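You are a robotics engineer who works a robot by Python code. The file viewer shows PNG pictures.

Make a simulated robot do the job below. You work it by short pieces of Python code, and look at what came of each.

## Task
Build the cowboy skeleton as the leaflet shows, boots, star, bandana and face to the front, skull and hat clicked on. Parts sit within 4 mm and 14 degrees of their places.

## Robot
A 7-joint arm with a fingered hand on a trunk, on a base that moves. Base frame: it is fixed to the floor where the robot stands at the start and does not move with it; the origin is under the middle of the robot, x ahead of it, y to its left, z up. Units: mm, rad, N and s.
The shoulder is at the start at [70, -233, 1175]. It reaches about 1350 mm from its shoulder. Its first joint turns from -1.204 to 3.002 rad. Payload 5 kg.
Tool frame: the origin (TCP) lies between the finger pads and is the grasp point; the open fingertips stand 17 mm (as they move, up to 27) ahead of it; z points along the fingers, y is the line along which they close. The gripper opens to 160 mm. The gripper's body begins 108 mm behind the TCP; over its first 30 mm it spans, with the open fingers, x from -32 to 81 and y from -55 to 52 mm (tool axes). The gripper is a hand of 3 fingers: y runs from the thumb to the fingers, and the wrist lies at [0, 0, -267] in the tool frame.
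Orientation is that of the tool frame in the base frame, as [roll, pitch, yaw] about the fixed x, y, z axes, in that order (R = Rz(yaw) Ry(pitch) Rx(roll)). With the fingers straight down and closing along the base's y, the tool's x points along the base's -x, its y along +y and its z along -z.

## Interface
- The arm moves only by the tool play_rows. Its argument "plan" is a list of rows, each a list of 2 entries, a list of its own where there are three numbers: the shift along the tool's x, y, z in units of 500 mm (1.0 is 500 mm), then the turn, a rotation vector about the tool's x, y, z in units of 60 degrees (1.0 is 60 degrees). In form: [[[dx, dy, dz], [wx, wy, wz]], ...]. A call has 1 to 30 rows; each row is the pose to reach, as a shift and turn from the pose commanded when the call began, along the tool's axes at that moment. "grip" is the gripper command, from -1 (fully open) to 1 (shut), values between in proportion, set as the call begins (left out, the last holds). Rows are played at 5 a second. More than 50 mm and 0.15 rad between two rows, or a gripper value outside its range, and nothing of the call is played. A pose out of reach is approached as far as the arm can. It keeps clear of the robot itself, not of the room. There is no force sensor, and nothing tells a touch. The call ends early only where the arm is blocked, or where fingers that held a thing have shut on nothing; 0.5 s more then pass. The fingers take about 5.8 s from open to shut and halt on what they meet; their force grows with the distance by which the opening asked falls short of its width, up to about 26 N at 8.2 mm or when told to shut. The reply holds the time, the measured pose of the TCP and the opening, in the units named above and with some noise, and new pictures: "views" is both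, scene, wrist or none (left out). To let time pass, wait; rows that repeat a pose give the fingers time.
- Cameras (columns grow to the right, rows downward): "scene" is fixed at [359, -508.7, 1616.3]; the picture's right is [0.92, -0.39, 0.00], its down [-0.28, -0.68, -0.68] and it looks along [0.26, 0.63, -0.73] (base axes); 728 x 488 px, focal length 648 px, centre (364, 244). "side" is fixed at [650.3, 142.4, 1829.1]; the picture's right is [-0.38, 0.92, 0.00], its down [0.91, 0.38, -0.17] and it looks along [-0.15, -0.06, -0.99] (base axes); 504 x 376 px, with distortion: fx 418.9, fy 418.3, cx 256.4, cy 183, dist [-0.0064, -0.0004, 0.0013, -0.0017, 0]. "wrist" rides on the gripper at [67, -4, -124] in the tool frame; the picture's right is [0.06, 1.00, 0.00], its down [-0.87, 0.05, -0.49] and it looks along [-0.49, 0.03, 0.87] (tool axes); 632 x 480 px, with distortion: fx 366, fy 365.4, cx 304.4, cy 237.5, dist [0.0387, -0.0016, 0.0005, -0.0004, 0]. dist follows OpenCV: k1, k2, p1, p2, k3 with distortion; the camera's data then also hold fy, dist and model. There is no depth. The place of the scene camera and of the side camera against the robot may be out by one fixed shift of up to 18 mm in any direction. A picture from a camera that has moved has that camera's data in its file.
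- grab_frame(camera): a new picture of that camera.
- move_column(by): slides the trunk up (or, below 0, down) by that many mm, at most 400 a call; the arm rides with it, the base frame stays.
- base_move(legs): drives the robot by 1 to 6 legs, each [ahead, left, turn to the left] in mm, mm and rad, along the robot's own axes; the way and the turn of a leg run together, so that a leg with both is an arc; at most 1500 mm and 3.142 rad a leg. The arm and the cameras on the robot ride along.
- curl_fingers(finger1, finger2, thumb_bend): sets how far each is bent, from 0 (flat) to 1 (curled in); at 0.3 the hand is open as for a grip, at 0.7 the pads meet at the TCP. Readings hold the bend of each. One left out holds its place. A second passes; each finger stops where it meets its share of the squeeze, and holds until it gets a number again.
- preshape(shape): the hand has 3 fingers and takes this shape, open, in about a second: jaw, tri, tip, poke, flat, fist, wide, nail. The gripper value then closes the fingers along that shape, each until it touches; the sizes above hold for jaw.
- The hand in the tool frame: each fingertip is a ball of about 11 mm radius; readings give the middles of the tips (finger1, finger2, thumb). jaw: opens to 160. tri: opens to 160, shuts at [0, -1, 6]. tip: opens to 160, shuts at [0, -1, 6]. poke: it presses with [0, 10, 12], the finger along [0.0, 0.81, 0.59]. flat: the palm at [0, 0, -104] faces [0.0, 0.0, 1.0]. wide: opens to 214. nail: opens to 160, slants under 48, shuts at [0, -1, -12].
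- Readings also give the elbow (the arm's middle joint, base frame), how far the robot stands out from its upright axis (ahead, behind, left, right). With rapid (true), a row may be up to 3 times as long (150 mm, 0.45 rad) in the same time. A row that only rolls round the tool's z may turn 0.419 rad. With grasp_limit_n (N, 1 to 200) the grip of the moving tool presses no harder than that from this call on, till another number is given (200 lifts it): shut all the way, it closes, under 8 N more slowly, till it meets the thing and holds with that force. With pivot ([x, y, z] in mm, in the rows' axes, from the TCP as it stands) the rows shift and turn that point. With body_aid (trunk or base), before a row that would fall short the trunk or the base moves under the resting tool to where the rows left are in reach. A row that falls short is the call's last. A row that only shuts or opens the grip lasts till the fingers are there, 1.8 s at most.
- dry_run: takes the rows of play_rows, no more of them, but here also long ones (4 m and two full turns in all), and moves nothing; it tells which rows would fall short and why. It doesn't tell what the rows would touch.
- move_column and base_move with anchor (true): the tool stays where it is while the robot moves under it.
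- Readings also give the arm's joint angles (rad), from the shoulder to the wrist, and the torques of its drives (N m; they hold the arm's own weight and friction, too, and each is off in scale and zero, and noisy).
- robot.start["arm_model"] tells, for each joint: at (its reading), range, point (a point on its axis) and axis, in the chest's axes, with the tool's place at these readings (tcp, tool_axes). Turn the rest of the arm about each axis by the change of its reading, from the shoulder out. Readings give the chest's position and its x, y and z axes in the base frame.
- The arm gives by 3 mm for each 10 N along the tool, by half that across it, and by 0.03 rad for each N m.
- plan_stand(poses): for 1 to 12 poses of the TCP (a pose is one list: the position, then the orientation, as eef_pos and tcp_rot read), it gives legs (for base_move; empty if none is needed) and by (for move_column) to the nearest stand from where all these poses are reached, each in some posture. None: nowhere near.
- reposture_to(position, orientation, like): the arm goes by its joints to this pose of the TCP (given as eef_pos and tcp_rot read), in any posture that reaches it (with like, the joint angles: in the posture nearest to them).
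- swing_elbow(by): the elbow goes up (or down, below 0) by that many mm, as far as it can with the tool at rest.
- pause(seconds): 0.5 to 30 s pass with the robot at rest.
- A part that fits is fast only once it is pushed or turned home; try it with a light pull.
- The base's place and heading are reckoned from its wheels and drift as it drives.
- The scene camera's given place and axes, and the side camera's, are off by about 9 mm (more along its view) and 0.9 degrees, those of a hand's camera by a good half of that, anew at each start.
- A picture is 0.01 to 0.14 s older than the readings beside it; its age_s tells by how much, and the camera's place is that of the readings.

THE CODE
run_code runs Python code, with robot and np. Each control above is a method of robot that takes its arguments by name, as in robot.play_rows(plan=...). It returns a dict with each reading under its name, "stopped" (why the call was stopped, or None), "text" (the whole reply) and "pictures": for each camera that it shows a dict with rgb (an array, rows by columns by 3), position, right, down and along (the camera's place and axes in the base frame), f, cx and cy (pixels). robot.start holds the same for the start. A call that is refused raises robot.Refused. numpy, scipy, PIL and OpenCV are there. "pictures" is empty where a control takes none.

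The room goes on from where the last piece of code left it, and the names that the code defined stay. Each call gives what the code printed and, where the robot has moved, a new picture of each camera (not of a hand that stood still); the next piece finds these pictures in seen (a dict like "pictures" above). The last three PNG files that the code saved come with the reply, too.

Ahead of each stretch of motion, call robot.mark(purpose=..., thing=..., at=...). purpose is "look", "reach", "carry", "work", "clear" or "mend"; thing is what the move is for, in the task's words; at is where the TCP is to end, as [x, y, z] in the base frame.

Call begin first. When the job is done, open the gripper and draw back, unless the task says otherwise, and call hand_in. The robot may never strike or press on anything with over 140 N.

Request:
begin()

```text
The code runs in /workdir/runs/start0.
time: 0.0
eef_pos: [303.1, 372.5, 1142.2]
tcp_rot: [3.141, -0.002, -3.14]
grip_width: 159.9
shape: jaw
bend: [0.3, 0.3, 0.3]
fingertips: [[15.4, 90.9, 7.4], [-15.1, 88.5, 6.1], [0.9, -91.9, 5.2]]
joint angles: [2.231, -0.314, -1.278, 1.806, -1.461, 0.614, 2.25]
joint torques: [26.74, 19.71, 15.88, -8.09, 0.35, 0.02, 0.17]
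elbow: [476.4, -27.1, 1503.7]
trunk travel left (down, up): [-565.0, 375.0]
robot x, y, heading: [0.7, 0.5, -0.002]
stands out: [583.0, 280.0, 476.0, 320.0]
chest position: [3.8, 0.5, 1174.5]
chest axes: [[1.0, 0.0, -0.0031], [0.0, 1.0, -0.0003], [0.0031, 0.0003, 1.0]]
at 0 s; pictures: scene, wrist, side
```

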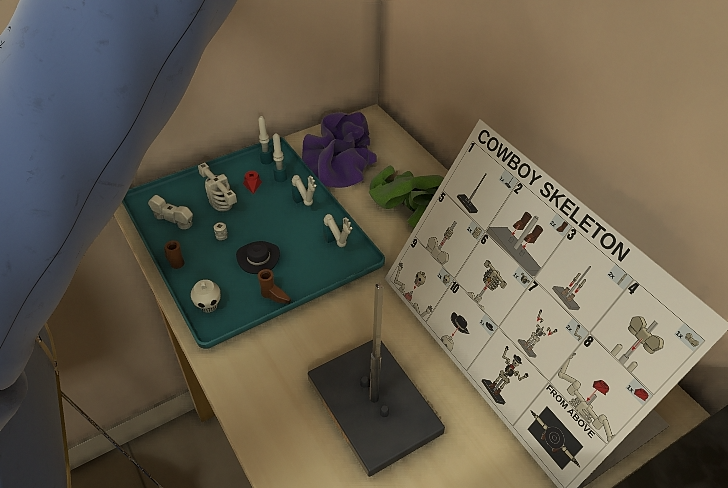

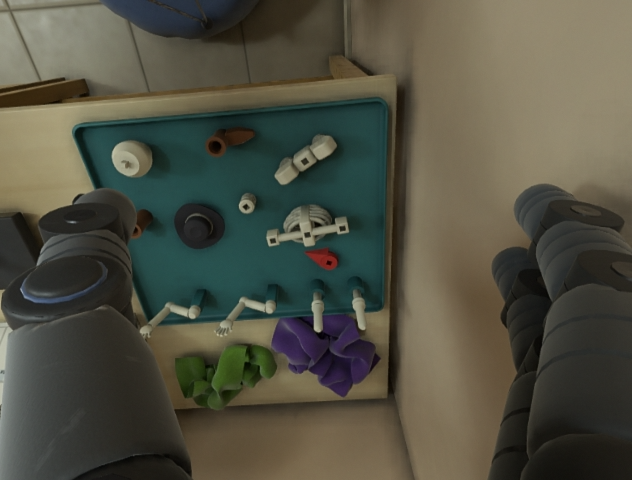

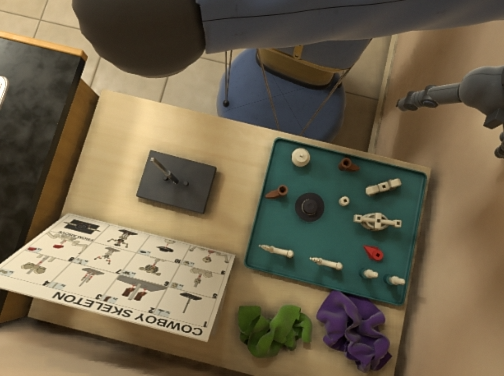

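```python
import cv2, json
from PIL import Image
print(robot.start.keys())
print(robot.start['arm_model'])
P=robot.start['pictures']
for k,v in P.items():
    print(k,{a:(b if a!='rgb' else b.shape) for a,b in v.items()})
def crop(img,x0,y0,x1,y1,s,name):
    im=cv2.resize(img[y0:y1,x0:x1],None,fx=s,fy=s,interpolation=cv2.INTER_CUBIC)
    Image.fromarray(im).save(name)
crop(P['scene']['rgb'],380,110,728,488,4,'a.png')
crop(P['scene']['rgb'],110,100,400,360,4,'b.png')
crop(P['wrist']['rgb'],60,90,400,350,4,'c.png')
```

```text
dict_keys(['stopped', 'text', 'time', 'eef_pos', 'tcp_rot', 'grip_width', 'shape', 'bend', 'fingertips', 'joint angles', 'joint torques', 'elbow', 'trunk travel left (down, up)', 'robot x, y, heading', 'stands out', 'chest position', 'chest axes', 'pictures', 'arm_model'])
{'at': [2.23105, -0.31381, -1.27828, 1.80676, -1.46049, 0.61488, 2.2499], 'range': [[-1.15192, 2.96706], [-0.40143, 2.56563], [-2.56563, 2.56563], [0.03491, 2.51327], [-1.46608, 1.46608], [-2.00713, 2.00713], [-3.00197, 3.00197]], 'point': [[66.3, -145.6, 0.7], [66.3, -233.5, 0.7], [192.6, -181.5, 99.4], [471.8, -25.9, 331.3], [252.0, 338.4, 313.9], [294.7, 372.6, 237.1], [294.9, 372.6, 182.1]], 'axis': [[0.0, -1.0, -0.0003], [0.6157, 0.0002, -0.788], [0.7495, 0.3085, 0.5857], [-0.5194, -0.2746, 0.8092], [0.6327, 0.5129, 0.5801], [-0.6281, 0.7782, -0.003], [0.0051, 0.0002, -1.0]], 'slides': [False, False, False, False, False, False, False], 'tcp': [296.0, 372.6, -29.6], 'tool_axes': [[-1.0, 0.0, -0.0051], [0.0, 1.0, 0.0002], [0.0051, 0.0002, -1.0]]}
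scene {'position': array([ 359. , -508.7, 1616.3]), 'right': array([ 0.9222, -0.3867,  0.    ]), 'down': array([-0.2833, -0.6756, -0.6806]), 'along': array([ 0.2632,  0.6277, -0.7326]), 'f': 647.8, 'cx': 364.0, 'cy': 244.0, 'age_s': 0.077, 'rgb': (488, 728, 3)}
wrist {'position': array([ 237.2,  370.8, 1265.7]), 'right': array([-6.090e-02,  9.982e-01, -3.000e-04]), 'down': array([0.8696, 0.0532, 0.4909]), 'along': array([ 0.4899,  0.0295, -0.8713]), 'f': 366.0, 'cx': 304.4, 'cy': 237.5, 'fy': 365.4, 'dist': array([ 0.0387, -0.0016,  0.0005, -0.0004,  0.    ]), 'model': 'radial', 'age_s': 0.076, 'rgb': (480, 632, 3)}
side {'position': array([ 650.3,  142.4, 1829.1]), 'right': array([-0.3832,  0.9237,  0.    ]), 'down': array([ 0.9109,  0.3779, -0.1658]), 'along': array([-0.1531, -0.0635, -0.9862]), 'f': 418.9, 'cx': 256.4, 'cy': 183.0, 'fy': 418.3, 'dist': array([-0.0064, -0.0004,  0.0013, -0.0017,  0.    ]), 'model': 'radial', 'age_s': 0.093, 'rgb': (376, 504, 3)}
at 0 s; pictures: a.png, b.png, c.png
```

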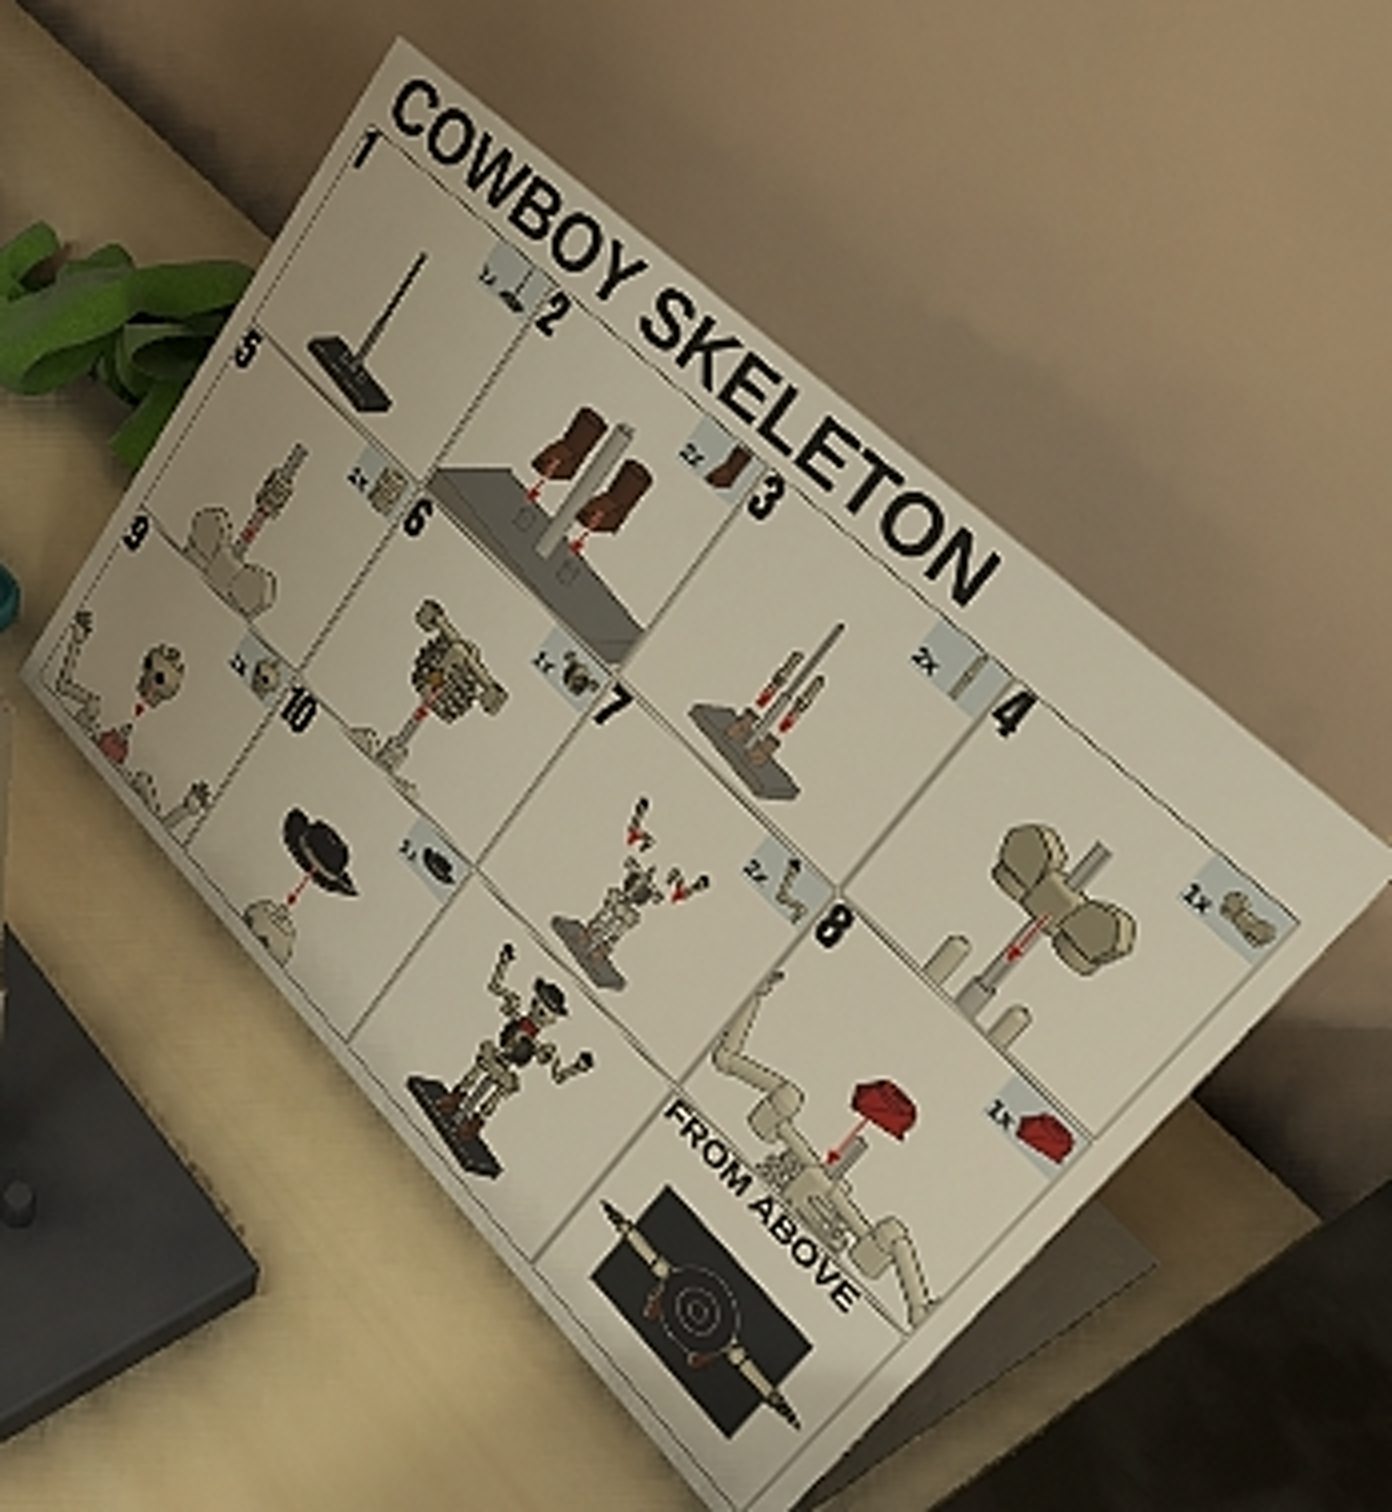

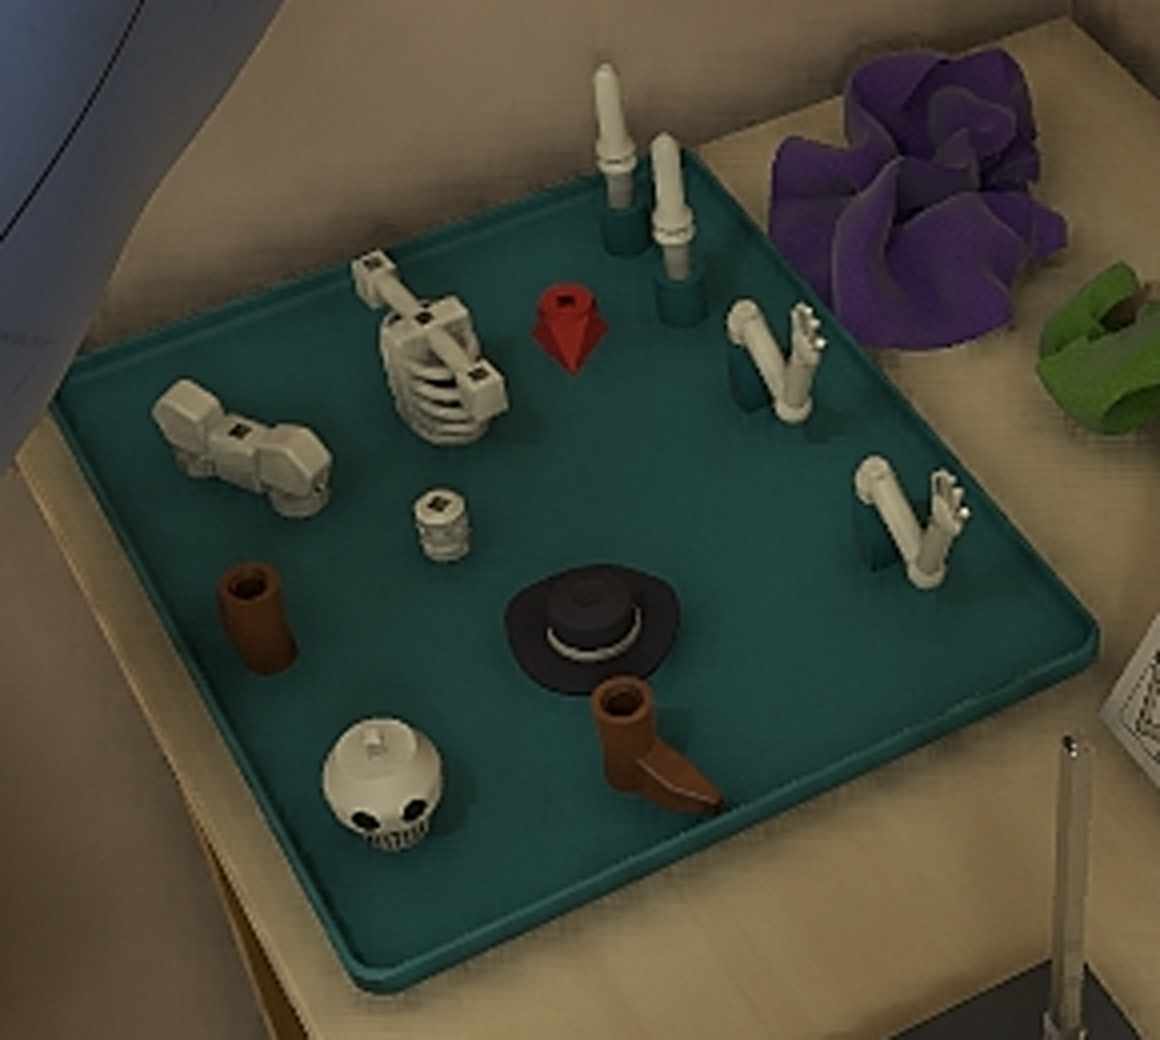

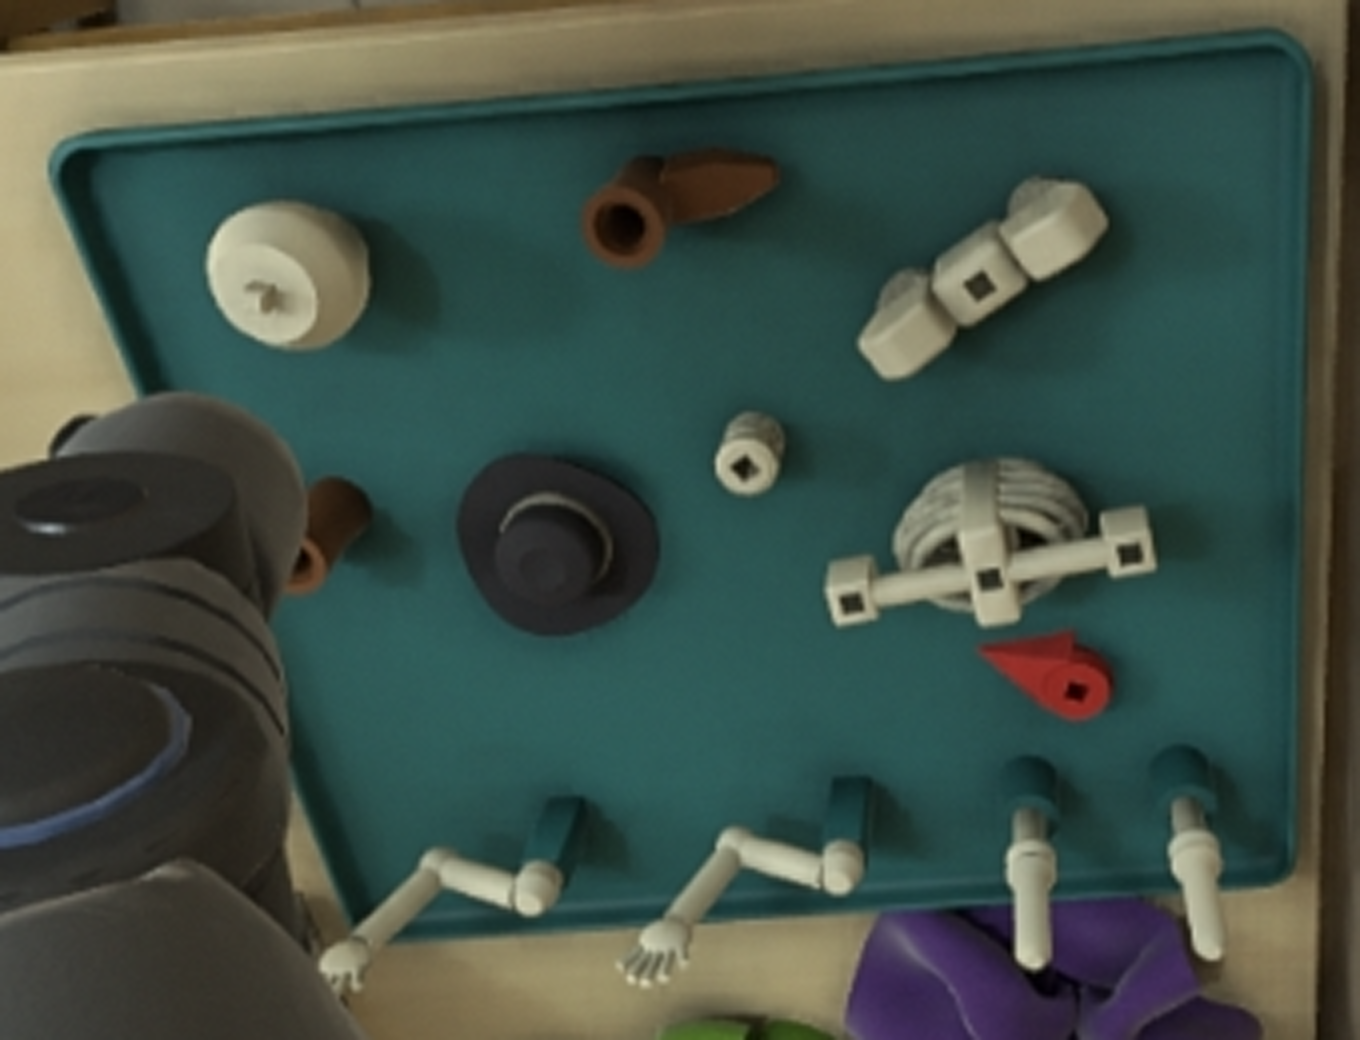

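```python
import time
def avg(cam,n=8):
    ims=[]
    for i in range(n):
        r=robot.grab_frame(camera=cam)
        p=r['pictures'][cam]
        ims.append(p['rgb'].astype(np.float32))
    p=dict(p); p['rgb']=np.clip(np.mean(ims,0)+0.5,0,255).astype(np.uint8); p['f32']=np.mean(ims,0)
    return p
t=time.time()
S0=avg('scene',12); W0=avg('wrist',12); D0=avg('side',12)
print(time.time()-t)
r=robot.grab_frame(camera='side'); print(r['text'], r.keys())
src=np.float32([[380+400/4,110+38/4],[380+1420/4,110+872/4],[380+748/4,110+1560/4],[380+20/4,110+678/4]])
dst=np.float32([[0,0],[1800,0],[1800,1300],[0,1300]])
H=cv2.getPerspectiveTransform(src,dst)
L=cv2.warpPerspective(S0['rgb'],H,(1800,1300),flags=cv2.INTER_CUBIC)
L=np.clip(L*1.4,0,255).astype(np.uint8)
Image.fromarray(L).save('a.png')
crop(np.clip(S0['rgb']*1.6,0,255).astype(np.uint8),290,270,460,488,6,'b.png')
crop(D0['rgb'],120,120,450,320,5,'c.png')
```

```text
12.845505714416504
taken dict_keys(['stopped', 'text', 'taken', 'pictures'])
at 0 s; pictures: a.png, b.png, c.png
```

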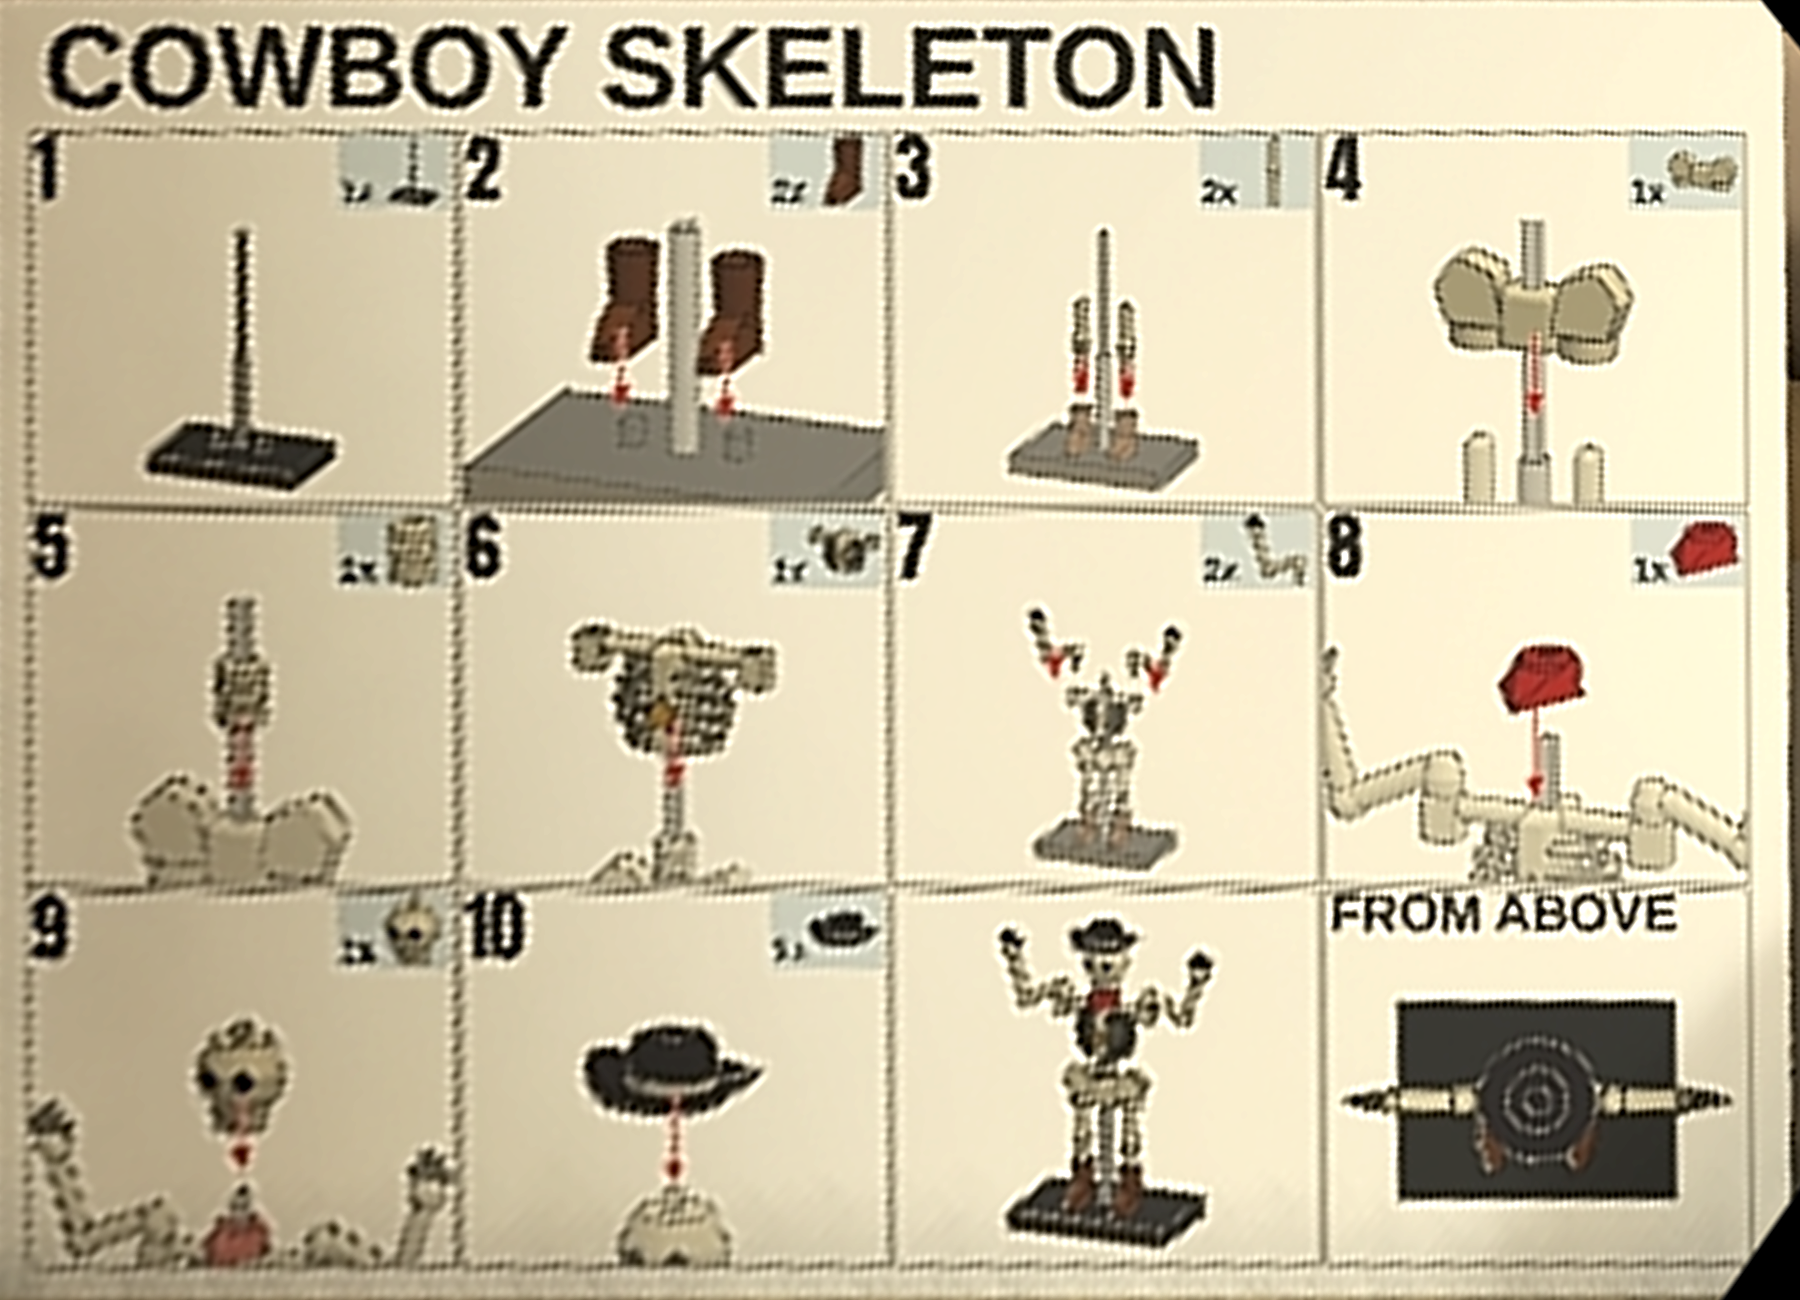

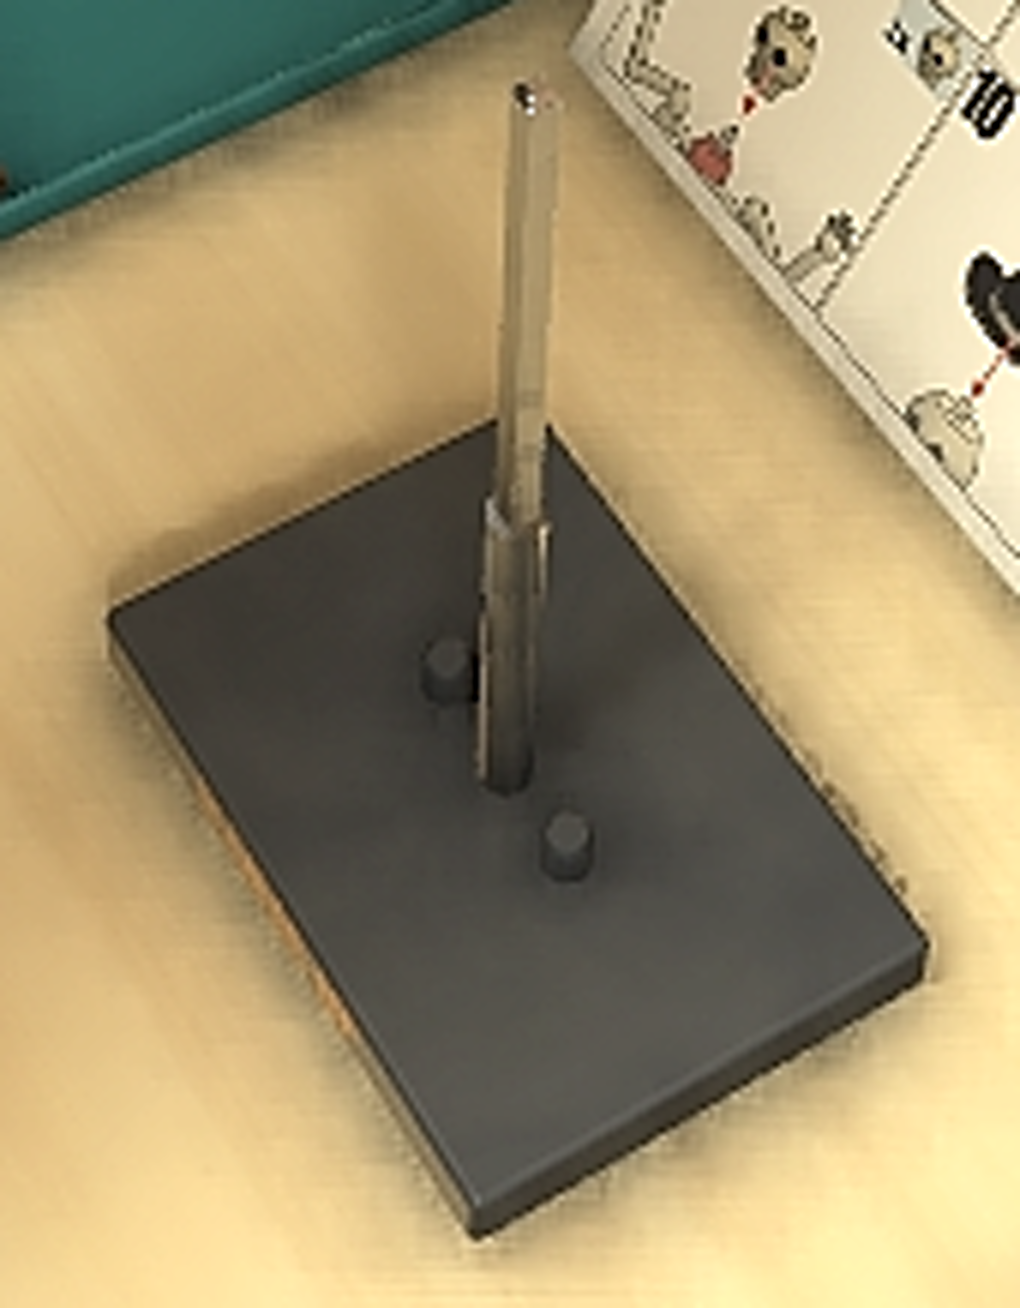

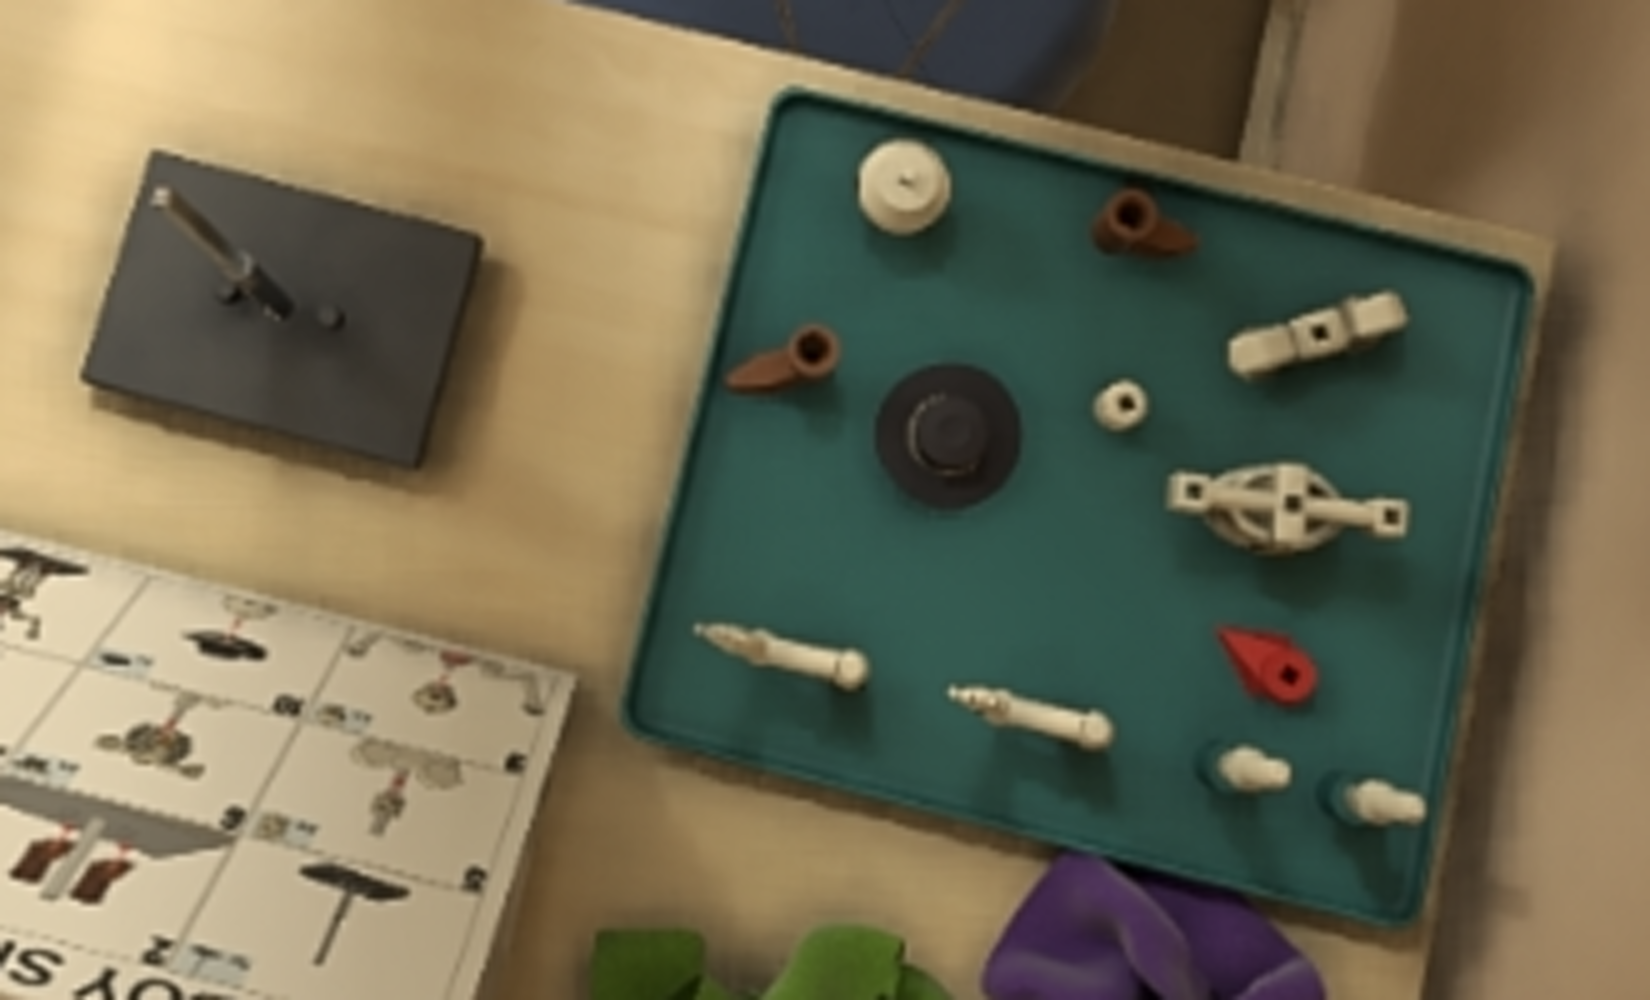

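```python
from scipy.spatial.transform import Rotation as Rot
from scipy.optimize import least_squares
np.set_printoptions(precision=2,suppress=True,linewidth=160)
def mkcam(p):
    return dict(C=np.array(p['position'],float),R=Rot.from_matrix(np.stack([p['right'],p['down'],p['along']],1)).as_matrix(),fx=p['f'],fy=p.get('fy',p['f']),cx=p['cx'],cy=p['cy'],d=np.array(p.get('dist',np.zeros(5)),float))
def proj(c,X):
    X=np.atleast_2d(X); q=(X-c['C'])@c['R']; x=q[:,0]/q[:,2]; y=q[:,1]/q[:,2]
    k1,k2,p1,p2,k3=c['d']; r2=x*x+y*y; g=1+k1*r2+k2*r2*r2+k3*r2**3
    xd=x*g+2*p1*x*y+p2*(r2+2*x*x); yd=y*g+p1*(r2+2*y*y)+2*p2*x*y
    return np.stack([c['fx']*xd+c['cx'],c['fy']*yd+c['cy']],1)
def ray(c,uv):
    K=np.array([[c['fx'],0,c['cx']],[0,c['fy'],c['cy']],[0,0,1]])
    n=cv2.undistortPoints(np.array([[uv]],float),K,c['d'])[0,0]
    v=c['R']@np.array([n[0],n[1],1]); return v/np.linalg.norm(v)
def onz(c,uv,z):
    v=ray(c,uv); return c['C']+v*(z-c['C'][2])/v[2]
def tri(obs):
    A=np.zeros((3,3));b=np.zeros(3)
    for c,uv in obs:
        v=ray(c,uv);M=np.eye(3)-np.outer(v,v);A+=M;b+=M@c['C']
    return np.linalg.solve(A,b)
def adj(c,p):
    c=dict(c); c['C']=c['C']+c['R']@p[:3]; c['R']=c['R']@Rot.from_rotvec(p[3:6]).as_matrix(); return c
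sc=lambda x,y:(110+x/4,100+y/4); wr=lambda x,y:(60+x/4,90+y/4); sd=lambda x,y:(120+x/5,120+y/5); s2=lambda x,y:(290+x/6,270+y/6)
OBS={
'pelvis':dict(S=sc(240,431),W0=wr(980,286),D=sd(1320,332)),
'ribc':dict(S=sc(424,317),W0=wr(989,578),D=sd(1292,502)),
'ribp':dict(S=sc(373,265),W0=wr(1129,552),D=sd(1391,516)),
'ribm':dict(S=sc(479,375),W0=wr(851,602),D=sd(1194,490)),
'spine':dict(S=sc(439,503),W0=wr(744,467),D=sd(1126,402)),
'band':dict(S=sc(566,300),W0=wr(1076,692),D=sd(1290,675)),
'bandtip':dict(S=sc(574,376),W0=wr(978,650),D=sd(1217,628)),
'bootA':dict(S=sc(249,583),W0=wr(622,227),D=sd(1131,214)),
'bootB':dict(S=sc(622,697),D=sd(814,348)),
'skull':dict(S=sc(374,738),W0=wr(259,297),D=sd(906,178)),
'leg1':dict(S=sc(605,72),W0=wr(1210,946),D=sd(1412,806)),
'leg2':dict(S=sc(664,141),W0=wr(1034,955),D=sd(1278,773)),
'arm1':dict(S=sc(742,318),W0=wr(842,868),D=sd(1095,730)),
'arm2':dict(S=sc(873,476),W0=wr(536,888),D=sd(850,668)),
'hat':dict(S=sc(590,597),W0=wr(540,562),D=sd(952,432)),
'rod':dict(S=s2(530,98),D=sd(160,197)),
'c1':dict(S=s2(111,615),D=sd(482,237)),
'c3':dict(S=s2(930,940),D=sd(82,378)),
'c4':dict(S=s2(478,1207),D=sd(152,152)),
'pegL':dict(S=s2(447,655),D=sd(329,316)),
'pegR':dict(S=s2(568,830),D=sd(228,290)),
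}
CAM0=dict(S=mkcam(S0),D=mkcam(D0),W0=mkcam(W0))
def bundle(OBS,CAM0,verbose=True):
    names=list(OBS); X0=np.array([tri([(CAM0[k],uv) for k,uv in OBS[n].items()]) for n in names])
    def cams(p): return {k:adj(c,p[0:6] if k=='S' else p[6:12] if k=='D' else p[12:18]) for k,c in CAM0.items()}
    sig=np.r_[[10,10,13],[.012]*3,[10,10,13],[.012]*3,[3]*3,[.006]*3]
    def res(p):
        cs=cams(p); X=p[18:].reshape(-1,3); r=[p[:18]/sig]
        for n,x in zip(names,X):
            for k,uv in OBS[n].items(): r.append((proj(cs[k],x)[0]-uv)/0.5)
        return np.concatenate(r)
    s=least_squares(res,np.r_[np.zeros(18),X0.ravel()],x_scale=np.r_[sig,np.ones(X0.size)])
    cs=cams(s.x); X=dict(zip(names,s.x[18:].reshape(-1,3)))
    if verbose:
        print(s.x[:18].reshape(3,6)*[1,1,1,57.3,57.3,57.3],s.cost)
        for n in names: print(n,X[n],[(k,(proj(cs[k],X[n])[0]-uv).round(1).tolist()) for k,uv in OBS[n].items()])
    return cs,X
CS,X=bundle(OBS,CAM0)
```

```text
[[ 4.19  8.25  4.13  0.2   0.64  0.2 ]
 [ 6.9   1.67  1.62 -0.04  0.15  0.08]
 [-0.11  0.3  -0.72  0.07 -0.08 -0.15]] 5.10619403996206
pelvis [379.56 379.09 816.12] [('S', [0.1, -0.1]), ('W0', [0.0, -0.1]), ('D', [-0.0, -0.1])]
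ribc [468.84 387.69 844.85] [('S', [-0.0, 0.0]), ('W0', [-0.0, 0.0]), ('D', [0.0, 0.0])]
ribp [456.83 432.82 843.83] [('S', [0.0, 0.0]), ('W0', [0.1, 0.0]), ('D', [-0.1, -0.1])]
ribm [481.33 342.64 843.87] [('S', [-0.1, -0.1]), ('W0', [0.1, -0.0]), ('D', [-0.3, 0.0])]
spine [448.39 303.43 813.89] [('S', [-0.1, 0.1]), ('W0', [0.0, 0.1]), ('D', [-0.1, 0.1])]
band [540.05 425.64 800.88] [('S', [0.1, -0.1]), ('W0', [-0.0, -0.1]), ('D', [0.0, 0.0])]
bandtip [531.23 387.77 788.04] [('S', [0.2, -0.4]), ('W0', [-0.1, -0.3]), ('D', [-0.1, 0.1])]
bootA [363.83 271.07 831.12] [('S', [0.1, -0.0]), ('W0', [-0.0, -0.0]), ('D', [0.1, -0.1])]
bootB [485.05 152.59 831.63] [('S', [-0.1, -0.0]), ('D', [-0.1, 0.2])]
skull [390.6  163.73 838.4 ] [('S', [0.1, 0.2]), ('W0', [-0.1, 0.1]), ('D', [0.4, -0.1])]
leg1 [582.71 470.54 889.3 ] [('S', [-0.2, 0.0]), ('W0', [-0.0, 0.0]), ('D', [-0.0, 0.2])]
leg2 [591.82 411.27 888.42] [('S', [-0.3, 0.1]), ('W0', [0.0, 0.1]), ('D', [-0.1, 0.2])]
arm1 [601.51 341.02 836.53] [('S', [0.3, 0.1]), ('W0', [-0.1, 0.0]), ('D', [0.4, -0.2])]
arm2 [619.22 225.27 835.38] [('S', [0.1, 0.0]), ('W0', [-0.1, -0.0]), ('D', [0.3, 0.1])]
hat [492.99 230.25 808.24] [('S', [-0.1, 0.1]), ('W0', [0.2, 0.2]), ('D', [-0.1, -0.3])]
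rod [ 561.09  -99.48 1048.19] [('S', [0.0, -0.0]), ('D', [0.1, -0.1])]
c1 [491.24 -21.97 799.3 ] [('S', [-0.2, -0.0]), ('D', [-0.2, 0.2])]
c3 [ 631.41 -175.35  801.82] [('S', [-0.0, 0.0]), ('D', [-0.0, 0.0])]
c4 [ 513.43 -191.78  801.04] [('S', [0.1, -0.0]), ('D', [0.1, -0.1])]
pegL [557.54 -72.54 814.82] [('S', [0.0, 0.0]), ('D', [0.1, -0.1])]
pegR [ 564.92 -124.13  813.47] [('S', [-0.1, 0.0]), ('D', [-0.1, 0.1])]
at 0 s; pictures: none, as the robot has not moved
```

```python
S,D,Wc=CS['S'],CS['D'],CS['W0']
print('leaflet BL',tri([(S,(385,279.5)),(D,sd(577,675))]))
print('leaflet TL',tri([(S,(480,119.5)),(D,(208,341))]))
zt=782
for n,uv in dict(tabFL=(396,75),tabBL=(387,398),tabF=(0,110),tabB=(180,408)).items(): print(n,onz(Wc,uv,zt))
for uv in [(345,5),(346,50)]: print('base wall',onz(Wc,uv,0))
for uv in [(383,45),(370,140)]: print('base wall D',onz(D,uv,0))
print('corner',[onz(S,(381,100),z) for z in (750,780,800)],[onz(S,(382,5),z) for z in (950,1000,1050)])
print('corner w',[onz(Wc,(398,410),z) for z in (750,780,800)],[onz(Wc,(413,478),z) for z in (850,900,950)])
print('toeA',tri([(Wc,wr(780,172)),(D,sd(1199,241))]),'toeB',tri([(S,sc(722,801)),(D,sd(727,383))]))
print('knee1',tri([(S,sc(616,160)),(Wc,wr(1195,852))]),'knee2',tri([(S,sc(673,228)),(Wc,wr(1031,862))]))
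print('elb1',tri([(S,sc(793,408)),(Wc,wr(735,843))]),'elb2',tri([(S,sc(926,571)),(Wc,wr(438,865))]))
print('hand1',tri([(S,sc(806,345)),(Wc,wr(665,940))]))
print('step',tri([(S,s2(517,518)),(D,sd(243,272))]),'foot',tri([(S,s2(504,775)),(D,sd(281,308))]))
AM=robot.start['arm_model']
q0=np.array(AM['at']); PT=np.array(AM['point']); AX=np.array(AM['axis']); AX/=np.linalg.norm(AX,axis=1)[:,None]; RNG=np.array(AM['range'])
CH=np.array(robot.start['chest position']); CHR=np.array(robot.start['chest axes']).T
def fk(q,ch=None):
    ch=CH if ch is None else ch
    R=np.eye(3);t=np.zeros(3);pts=[]
    for i in range(7):
        pts.append(R@PT[i]+t)
        Ri=Rot.from_rotvec(AX[i]*(q[i]-q0[i])).as_matrix()
        t=t+R@(PT[i]-Ri@PT[i]);R=R@Ri
    return CHR@(R@np.array(AM['tcp'])+t)+ch, CHR@R@np.array(AM['tool_axes']).T, np.array(pts)@CHR.T+ch
print(fk(q0)); print(fk(np.zeros(7)))
crop(W0['rgb'],0,160,632,480,2.5,'a.png')
crop(D0['rgb'],384,50,504,170,8,'b.png')
```

```text
leaflet BL [671.86 105.83 782.82]
leaflet TL [ 824.68  130.02 1045.57]
tabFL [277.15 482.42 782.  ]
tabBL [864.15 573.19 782.  ]
tabF [351.31  -2.22 782.  ]
tabB [920.62 159.83 782.  ]
base wall [168.79 480.51   0.  ]
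base wall [281.93 497.32   0.  ]
base wall D [-472.5   335.89    0.  ]
base wall D [-13.64 435.37   0.  ]
corner [array([898.75, 621.14, 750.  ]), array([879.96, 581.46, 780.  ]), array([867.43, 555.01, 800.  ])] [array([919.44, 673.77, 950.  ]), array([ 877.03,  583.52, 1000.  ]), array([ 834.62,  493.27, 1050.  ])]
corner w [array([942.32, 616.69, 750.  ]), array([901.36, 602.4 , 780.  ]), array([874.05, 592.88, 800.  ])] [array([1009.53,  636.21,  850.  ]), array([916.8 , 604.33, 900.  ]), array([824.07, 572.45, 950.  ])]
toeA [353.51 312.91 793.25] toeB [511.42 119.19 791.75]
knee1 [583.39 471.97 837.89] knee2 [592.04 411.58 838.57]
elb1 [608.51 297.85 816.29] elb2 [625.75 182.12 816.79]
hand1 [611.39 280.32 867.7 ]
step [562.33 -96.97 903.73] foot [561.2  -99.22 800.24]
(array([ 299.71,  373.09, 1143.87]), array([[-1.,  0.,  0.],
       [-0.,  1., -0.],
       [-0., -0., -1.]]), array([[  70.1 , -145.1 , 1175.04],
       [  70.1 , -233.  , 1175.06],
       [ 196.71, -180.97, 1273.36],
       [ 476.63,  -25.3 , 1504.35],
       [ 256.77,  338.99, 1487.52],
       [ 299.24,  373.17, 1410.57],
       [ 299.26,  373.15, 1355.57]]))
(array([  70.05, -233.1 , -171.75]), array([[ 0.,  1., -0.],
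       [ 1., -0., -0.],
       [-0., -0., -1.]]), array([[  70.1 , -145.1 , 1175.04],
       [  70.12, -233.  , 1175.02],
       [  70.11, -232.99, 1006.51],
       [ 107.75, -232.92,  613.41],
       [  70.05, -232.99,  189.25],
       [  70.05, -233.03,   94.96],
       [  70.11, -233.07,   39.96]]))
at 0 s; pictures: a.png, b.png
```

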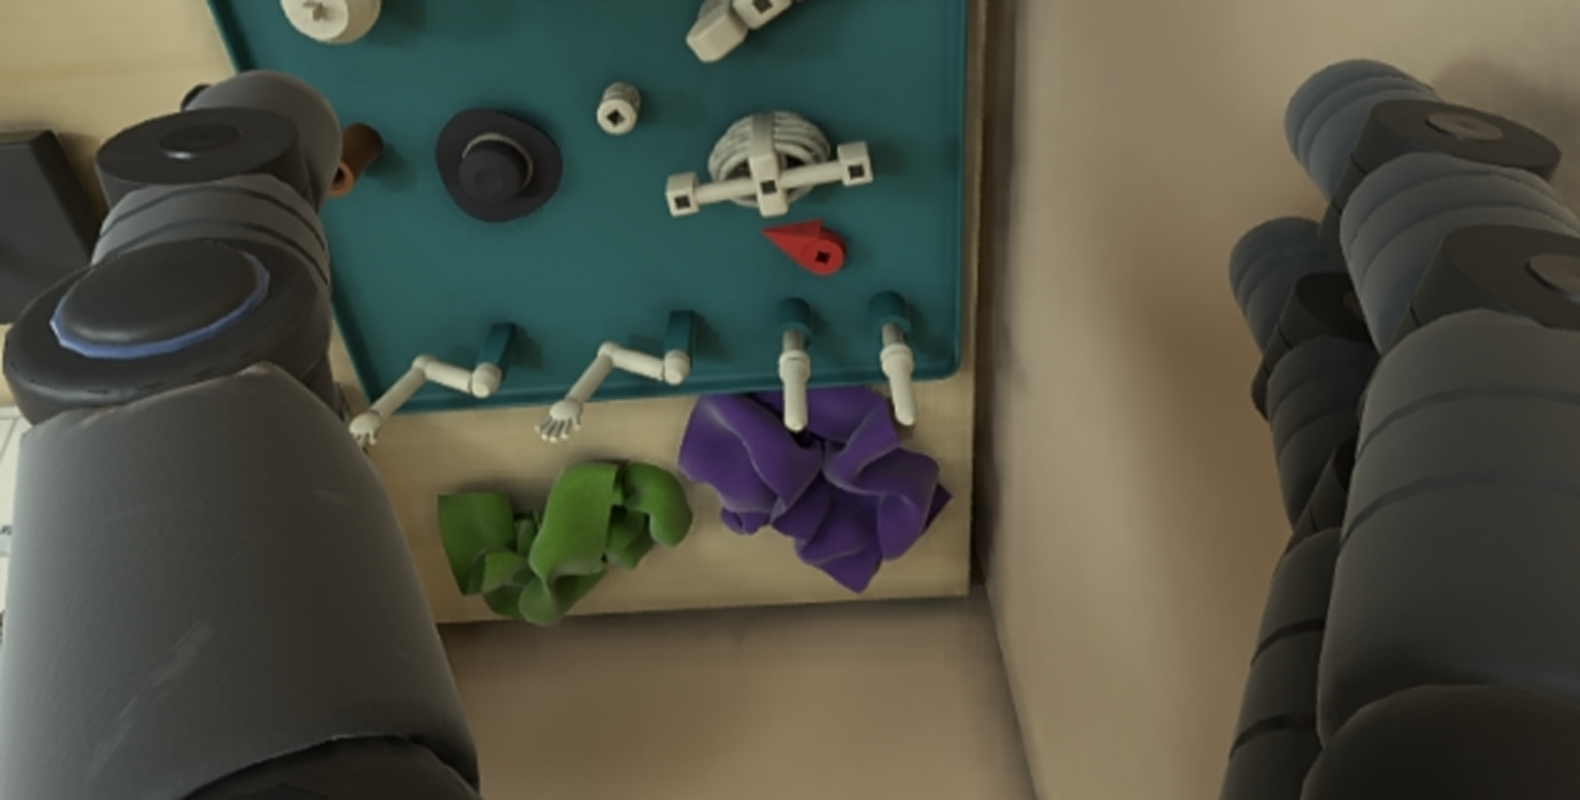

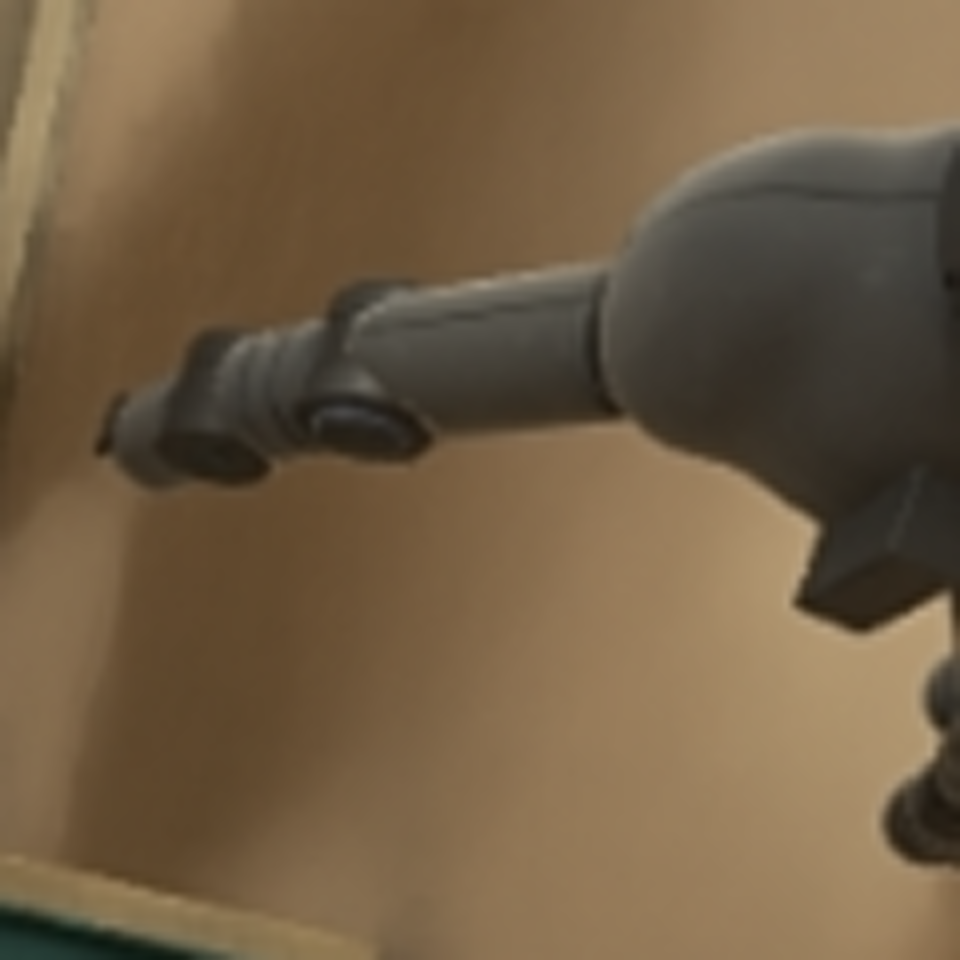

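```python
def RT(phi,th=0.,lean=0.):
    f=np.radians(phi);t=np.radians(th);u=np.array([np.cos(f),np.sin(f),0]);ez=np.array([0,0,1.])
    z=-np.sin(t)*u-np.cos(t)*ez;x=np.cos(t)*u-np.sin(t)*ez
    return np.stack([x,np.cross(z,x),z],1)@Rot.from_rotvec([np.radians(lean),0,0]).as_matrix()
def U(a): return np.array([np.cos(np.radians(a)),np.sin(np.radians(a)),0.])
EZ=np.array([0,0,1.])
cmdP=np.array(robot.start['eef_pos'],float); cmdR=Rot.from_euler('xyz',robot.start['tcp_rot']).as_matrix()
def torow(p,R): return [((cmdR.T@(np.array(p)-cmdP))/500).tolist(),(Rot.from_matrix(cmdR.T@R).as_rotvec()/np.radians(60)).tolist()]
def dry(poses):
    r=robot.dry_run(plan=[torow(p,R) for p,R in poses]); print(r['text']); return r
r=dry([([364,271,900],RT(205,12)),([364,271,825],RT(205,12)),([364,271,920],RT(205,12)),([470,-100,900],RT(270,12)),([565,-125,870],RT(295,12)),([565,-125,840],RT(295,12))])
print(r.keys())
r=dry([([485,152,900],RT(240,12)),([485,152,825],RT(240,12)),([485,152,900],RT(240,12)),([520,50,900],RT(180,12)),([557,-72,870],RT(115,12)),([557,-72,840],RT(115,12))])
r=dry([([583,471,950],RT(278,8)),([583,471,860],RT(278,8)),([520,100,960],RT(200,8)),([557,-72,940],RT(115,8))])
r=dry([([561,-99,1100],RT(278,25)),([561,-99,920],RT(278,25))])
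r=dry([([561,-99,1100],RT(98,25)),([561,-99,920],RT(98,25))])
r=dry([([561,-99,1100],RT(188,25)),([561,-99,920],RT(188,25))])
```

```text
would fall short: row 4 (row 4: joint 4 at its end (1 is at the shoulder); short by 168.0 mm and 0.489 rad; another posture of the arm reaches the last pose; with body_aid the robot looks for a place from which the rows are in reach)
fingertips at the last pose, as now bent (base frame): [[488.0, -175.0, 832.0], [475.0, -149.0, 838.0], [647.0, -86.0, 837.0]]
dict_keys(['stopped', 'text', 'would fall short', 'fingertips at the last pose, as now bent (base frame)', 'pictures'])
every row is in reach
fingertips at the last pose, as now bent (base frame): [[632.0, -22.0, 832.0], [644.0, -49.0, 838.0], [473.0, -112.0, 837.0]]
every row is in reach
fingertips at the last pose, as now bent (base frame): [[631.0, -22.0, 933.0], [644.0, -49.0, 937.0], [472.0, -112.0, 937.0]]
every row is in reach
fingertips at the last pose, as now bent (base frame): [[472.0, -122.0, 909.0], [468.0, -95.0, 922.0], [650.0, -84.0, 917.0]]
would fall short: row 1, 2 (row 1: joint 5, 7 at its end (1 is at the shoulder); short by 21.0 mm and 0.052 rad; another posture of the arm reaches the last pose; with body_aid the robot looks for a place from which the rows are in reach)
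fingertips at the last pose, as now bent (base frame): [[647.0, -76.0, 909.0], [651.0, -103.0, 922.0], [469.0, -114.0, 917.0]]
would fall short: row 2 (row 2: joint 3, 4 at its end (1 is at the shoulder); short by 77.0 mm and 0.017 rad; the last pose is in reach with the trunk moved by 100.0 mm; with body_aid the robot looks for a place from which the rows are in reach)
fingertips at the last pose, as now bent (base frame): [[537.0, -11.0, 909.0], [564.0, -8.0, 922.0], [574.0, -190.0, 917.0]]
at 0 s; pictures: scene, wrist, side
```

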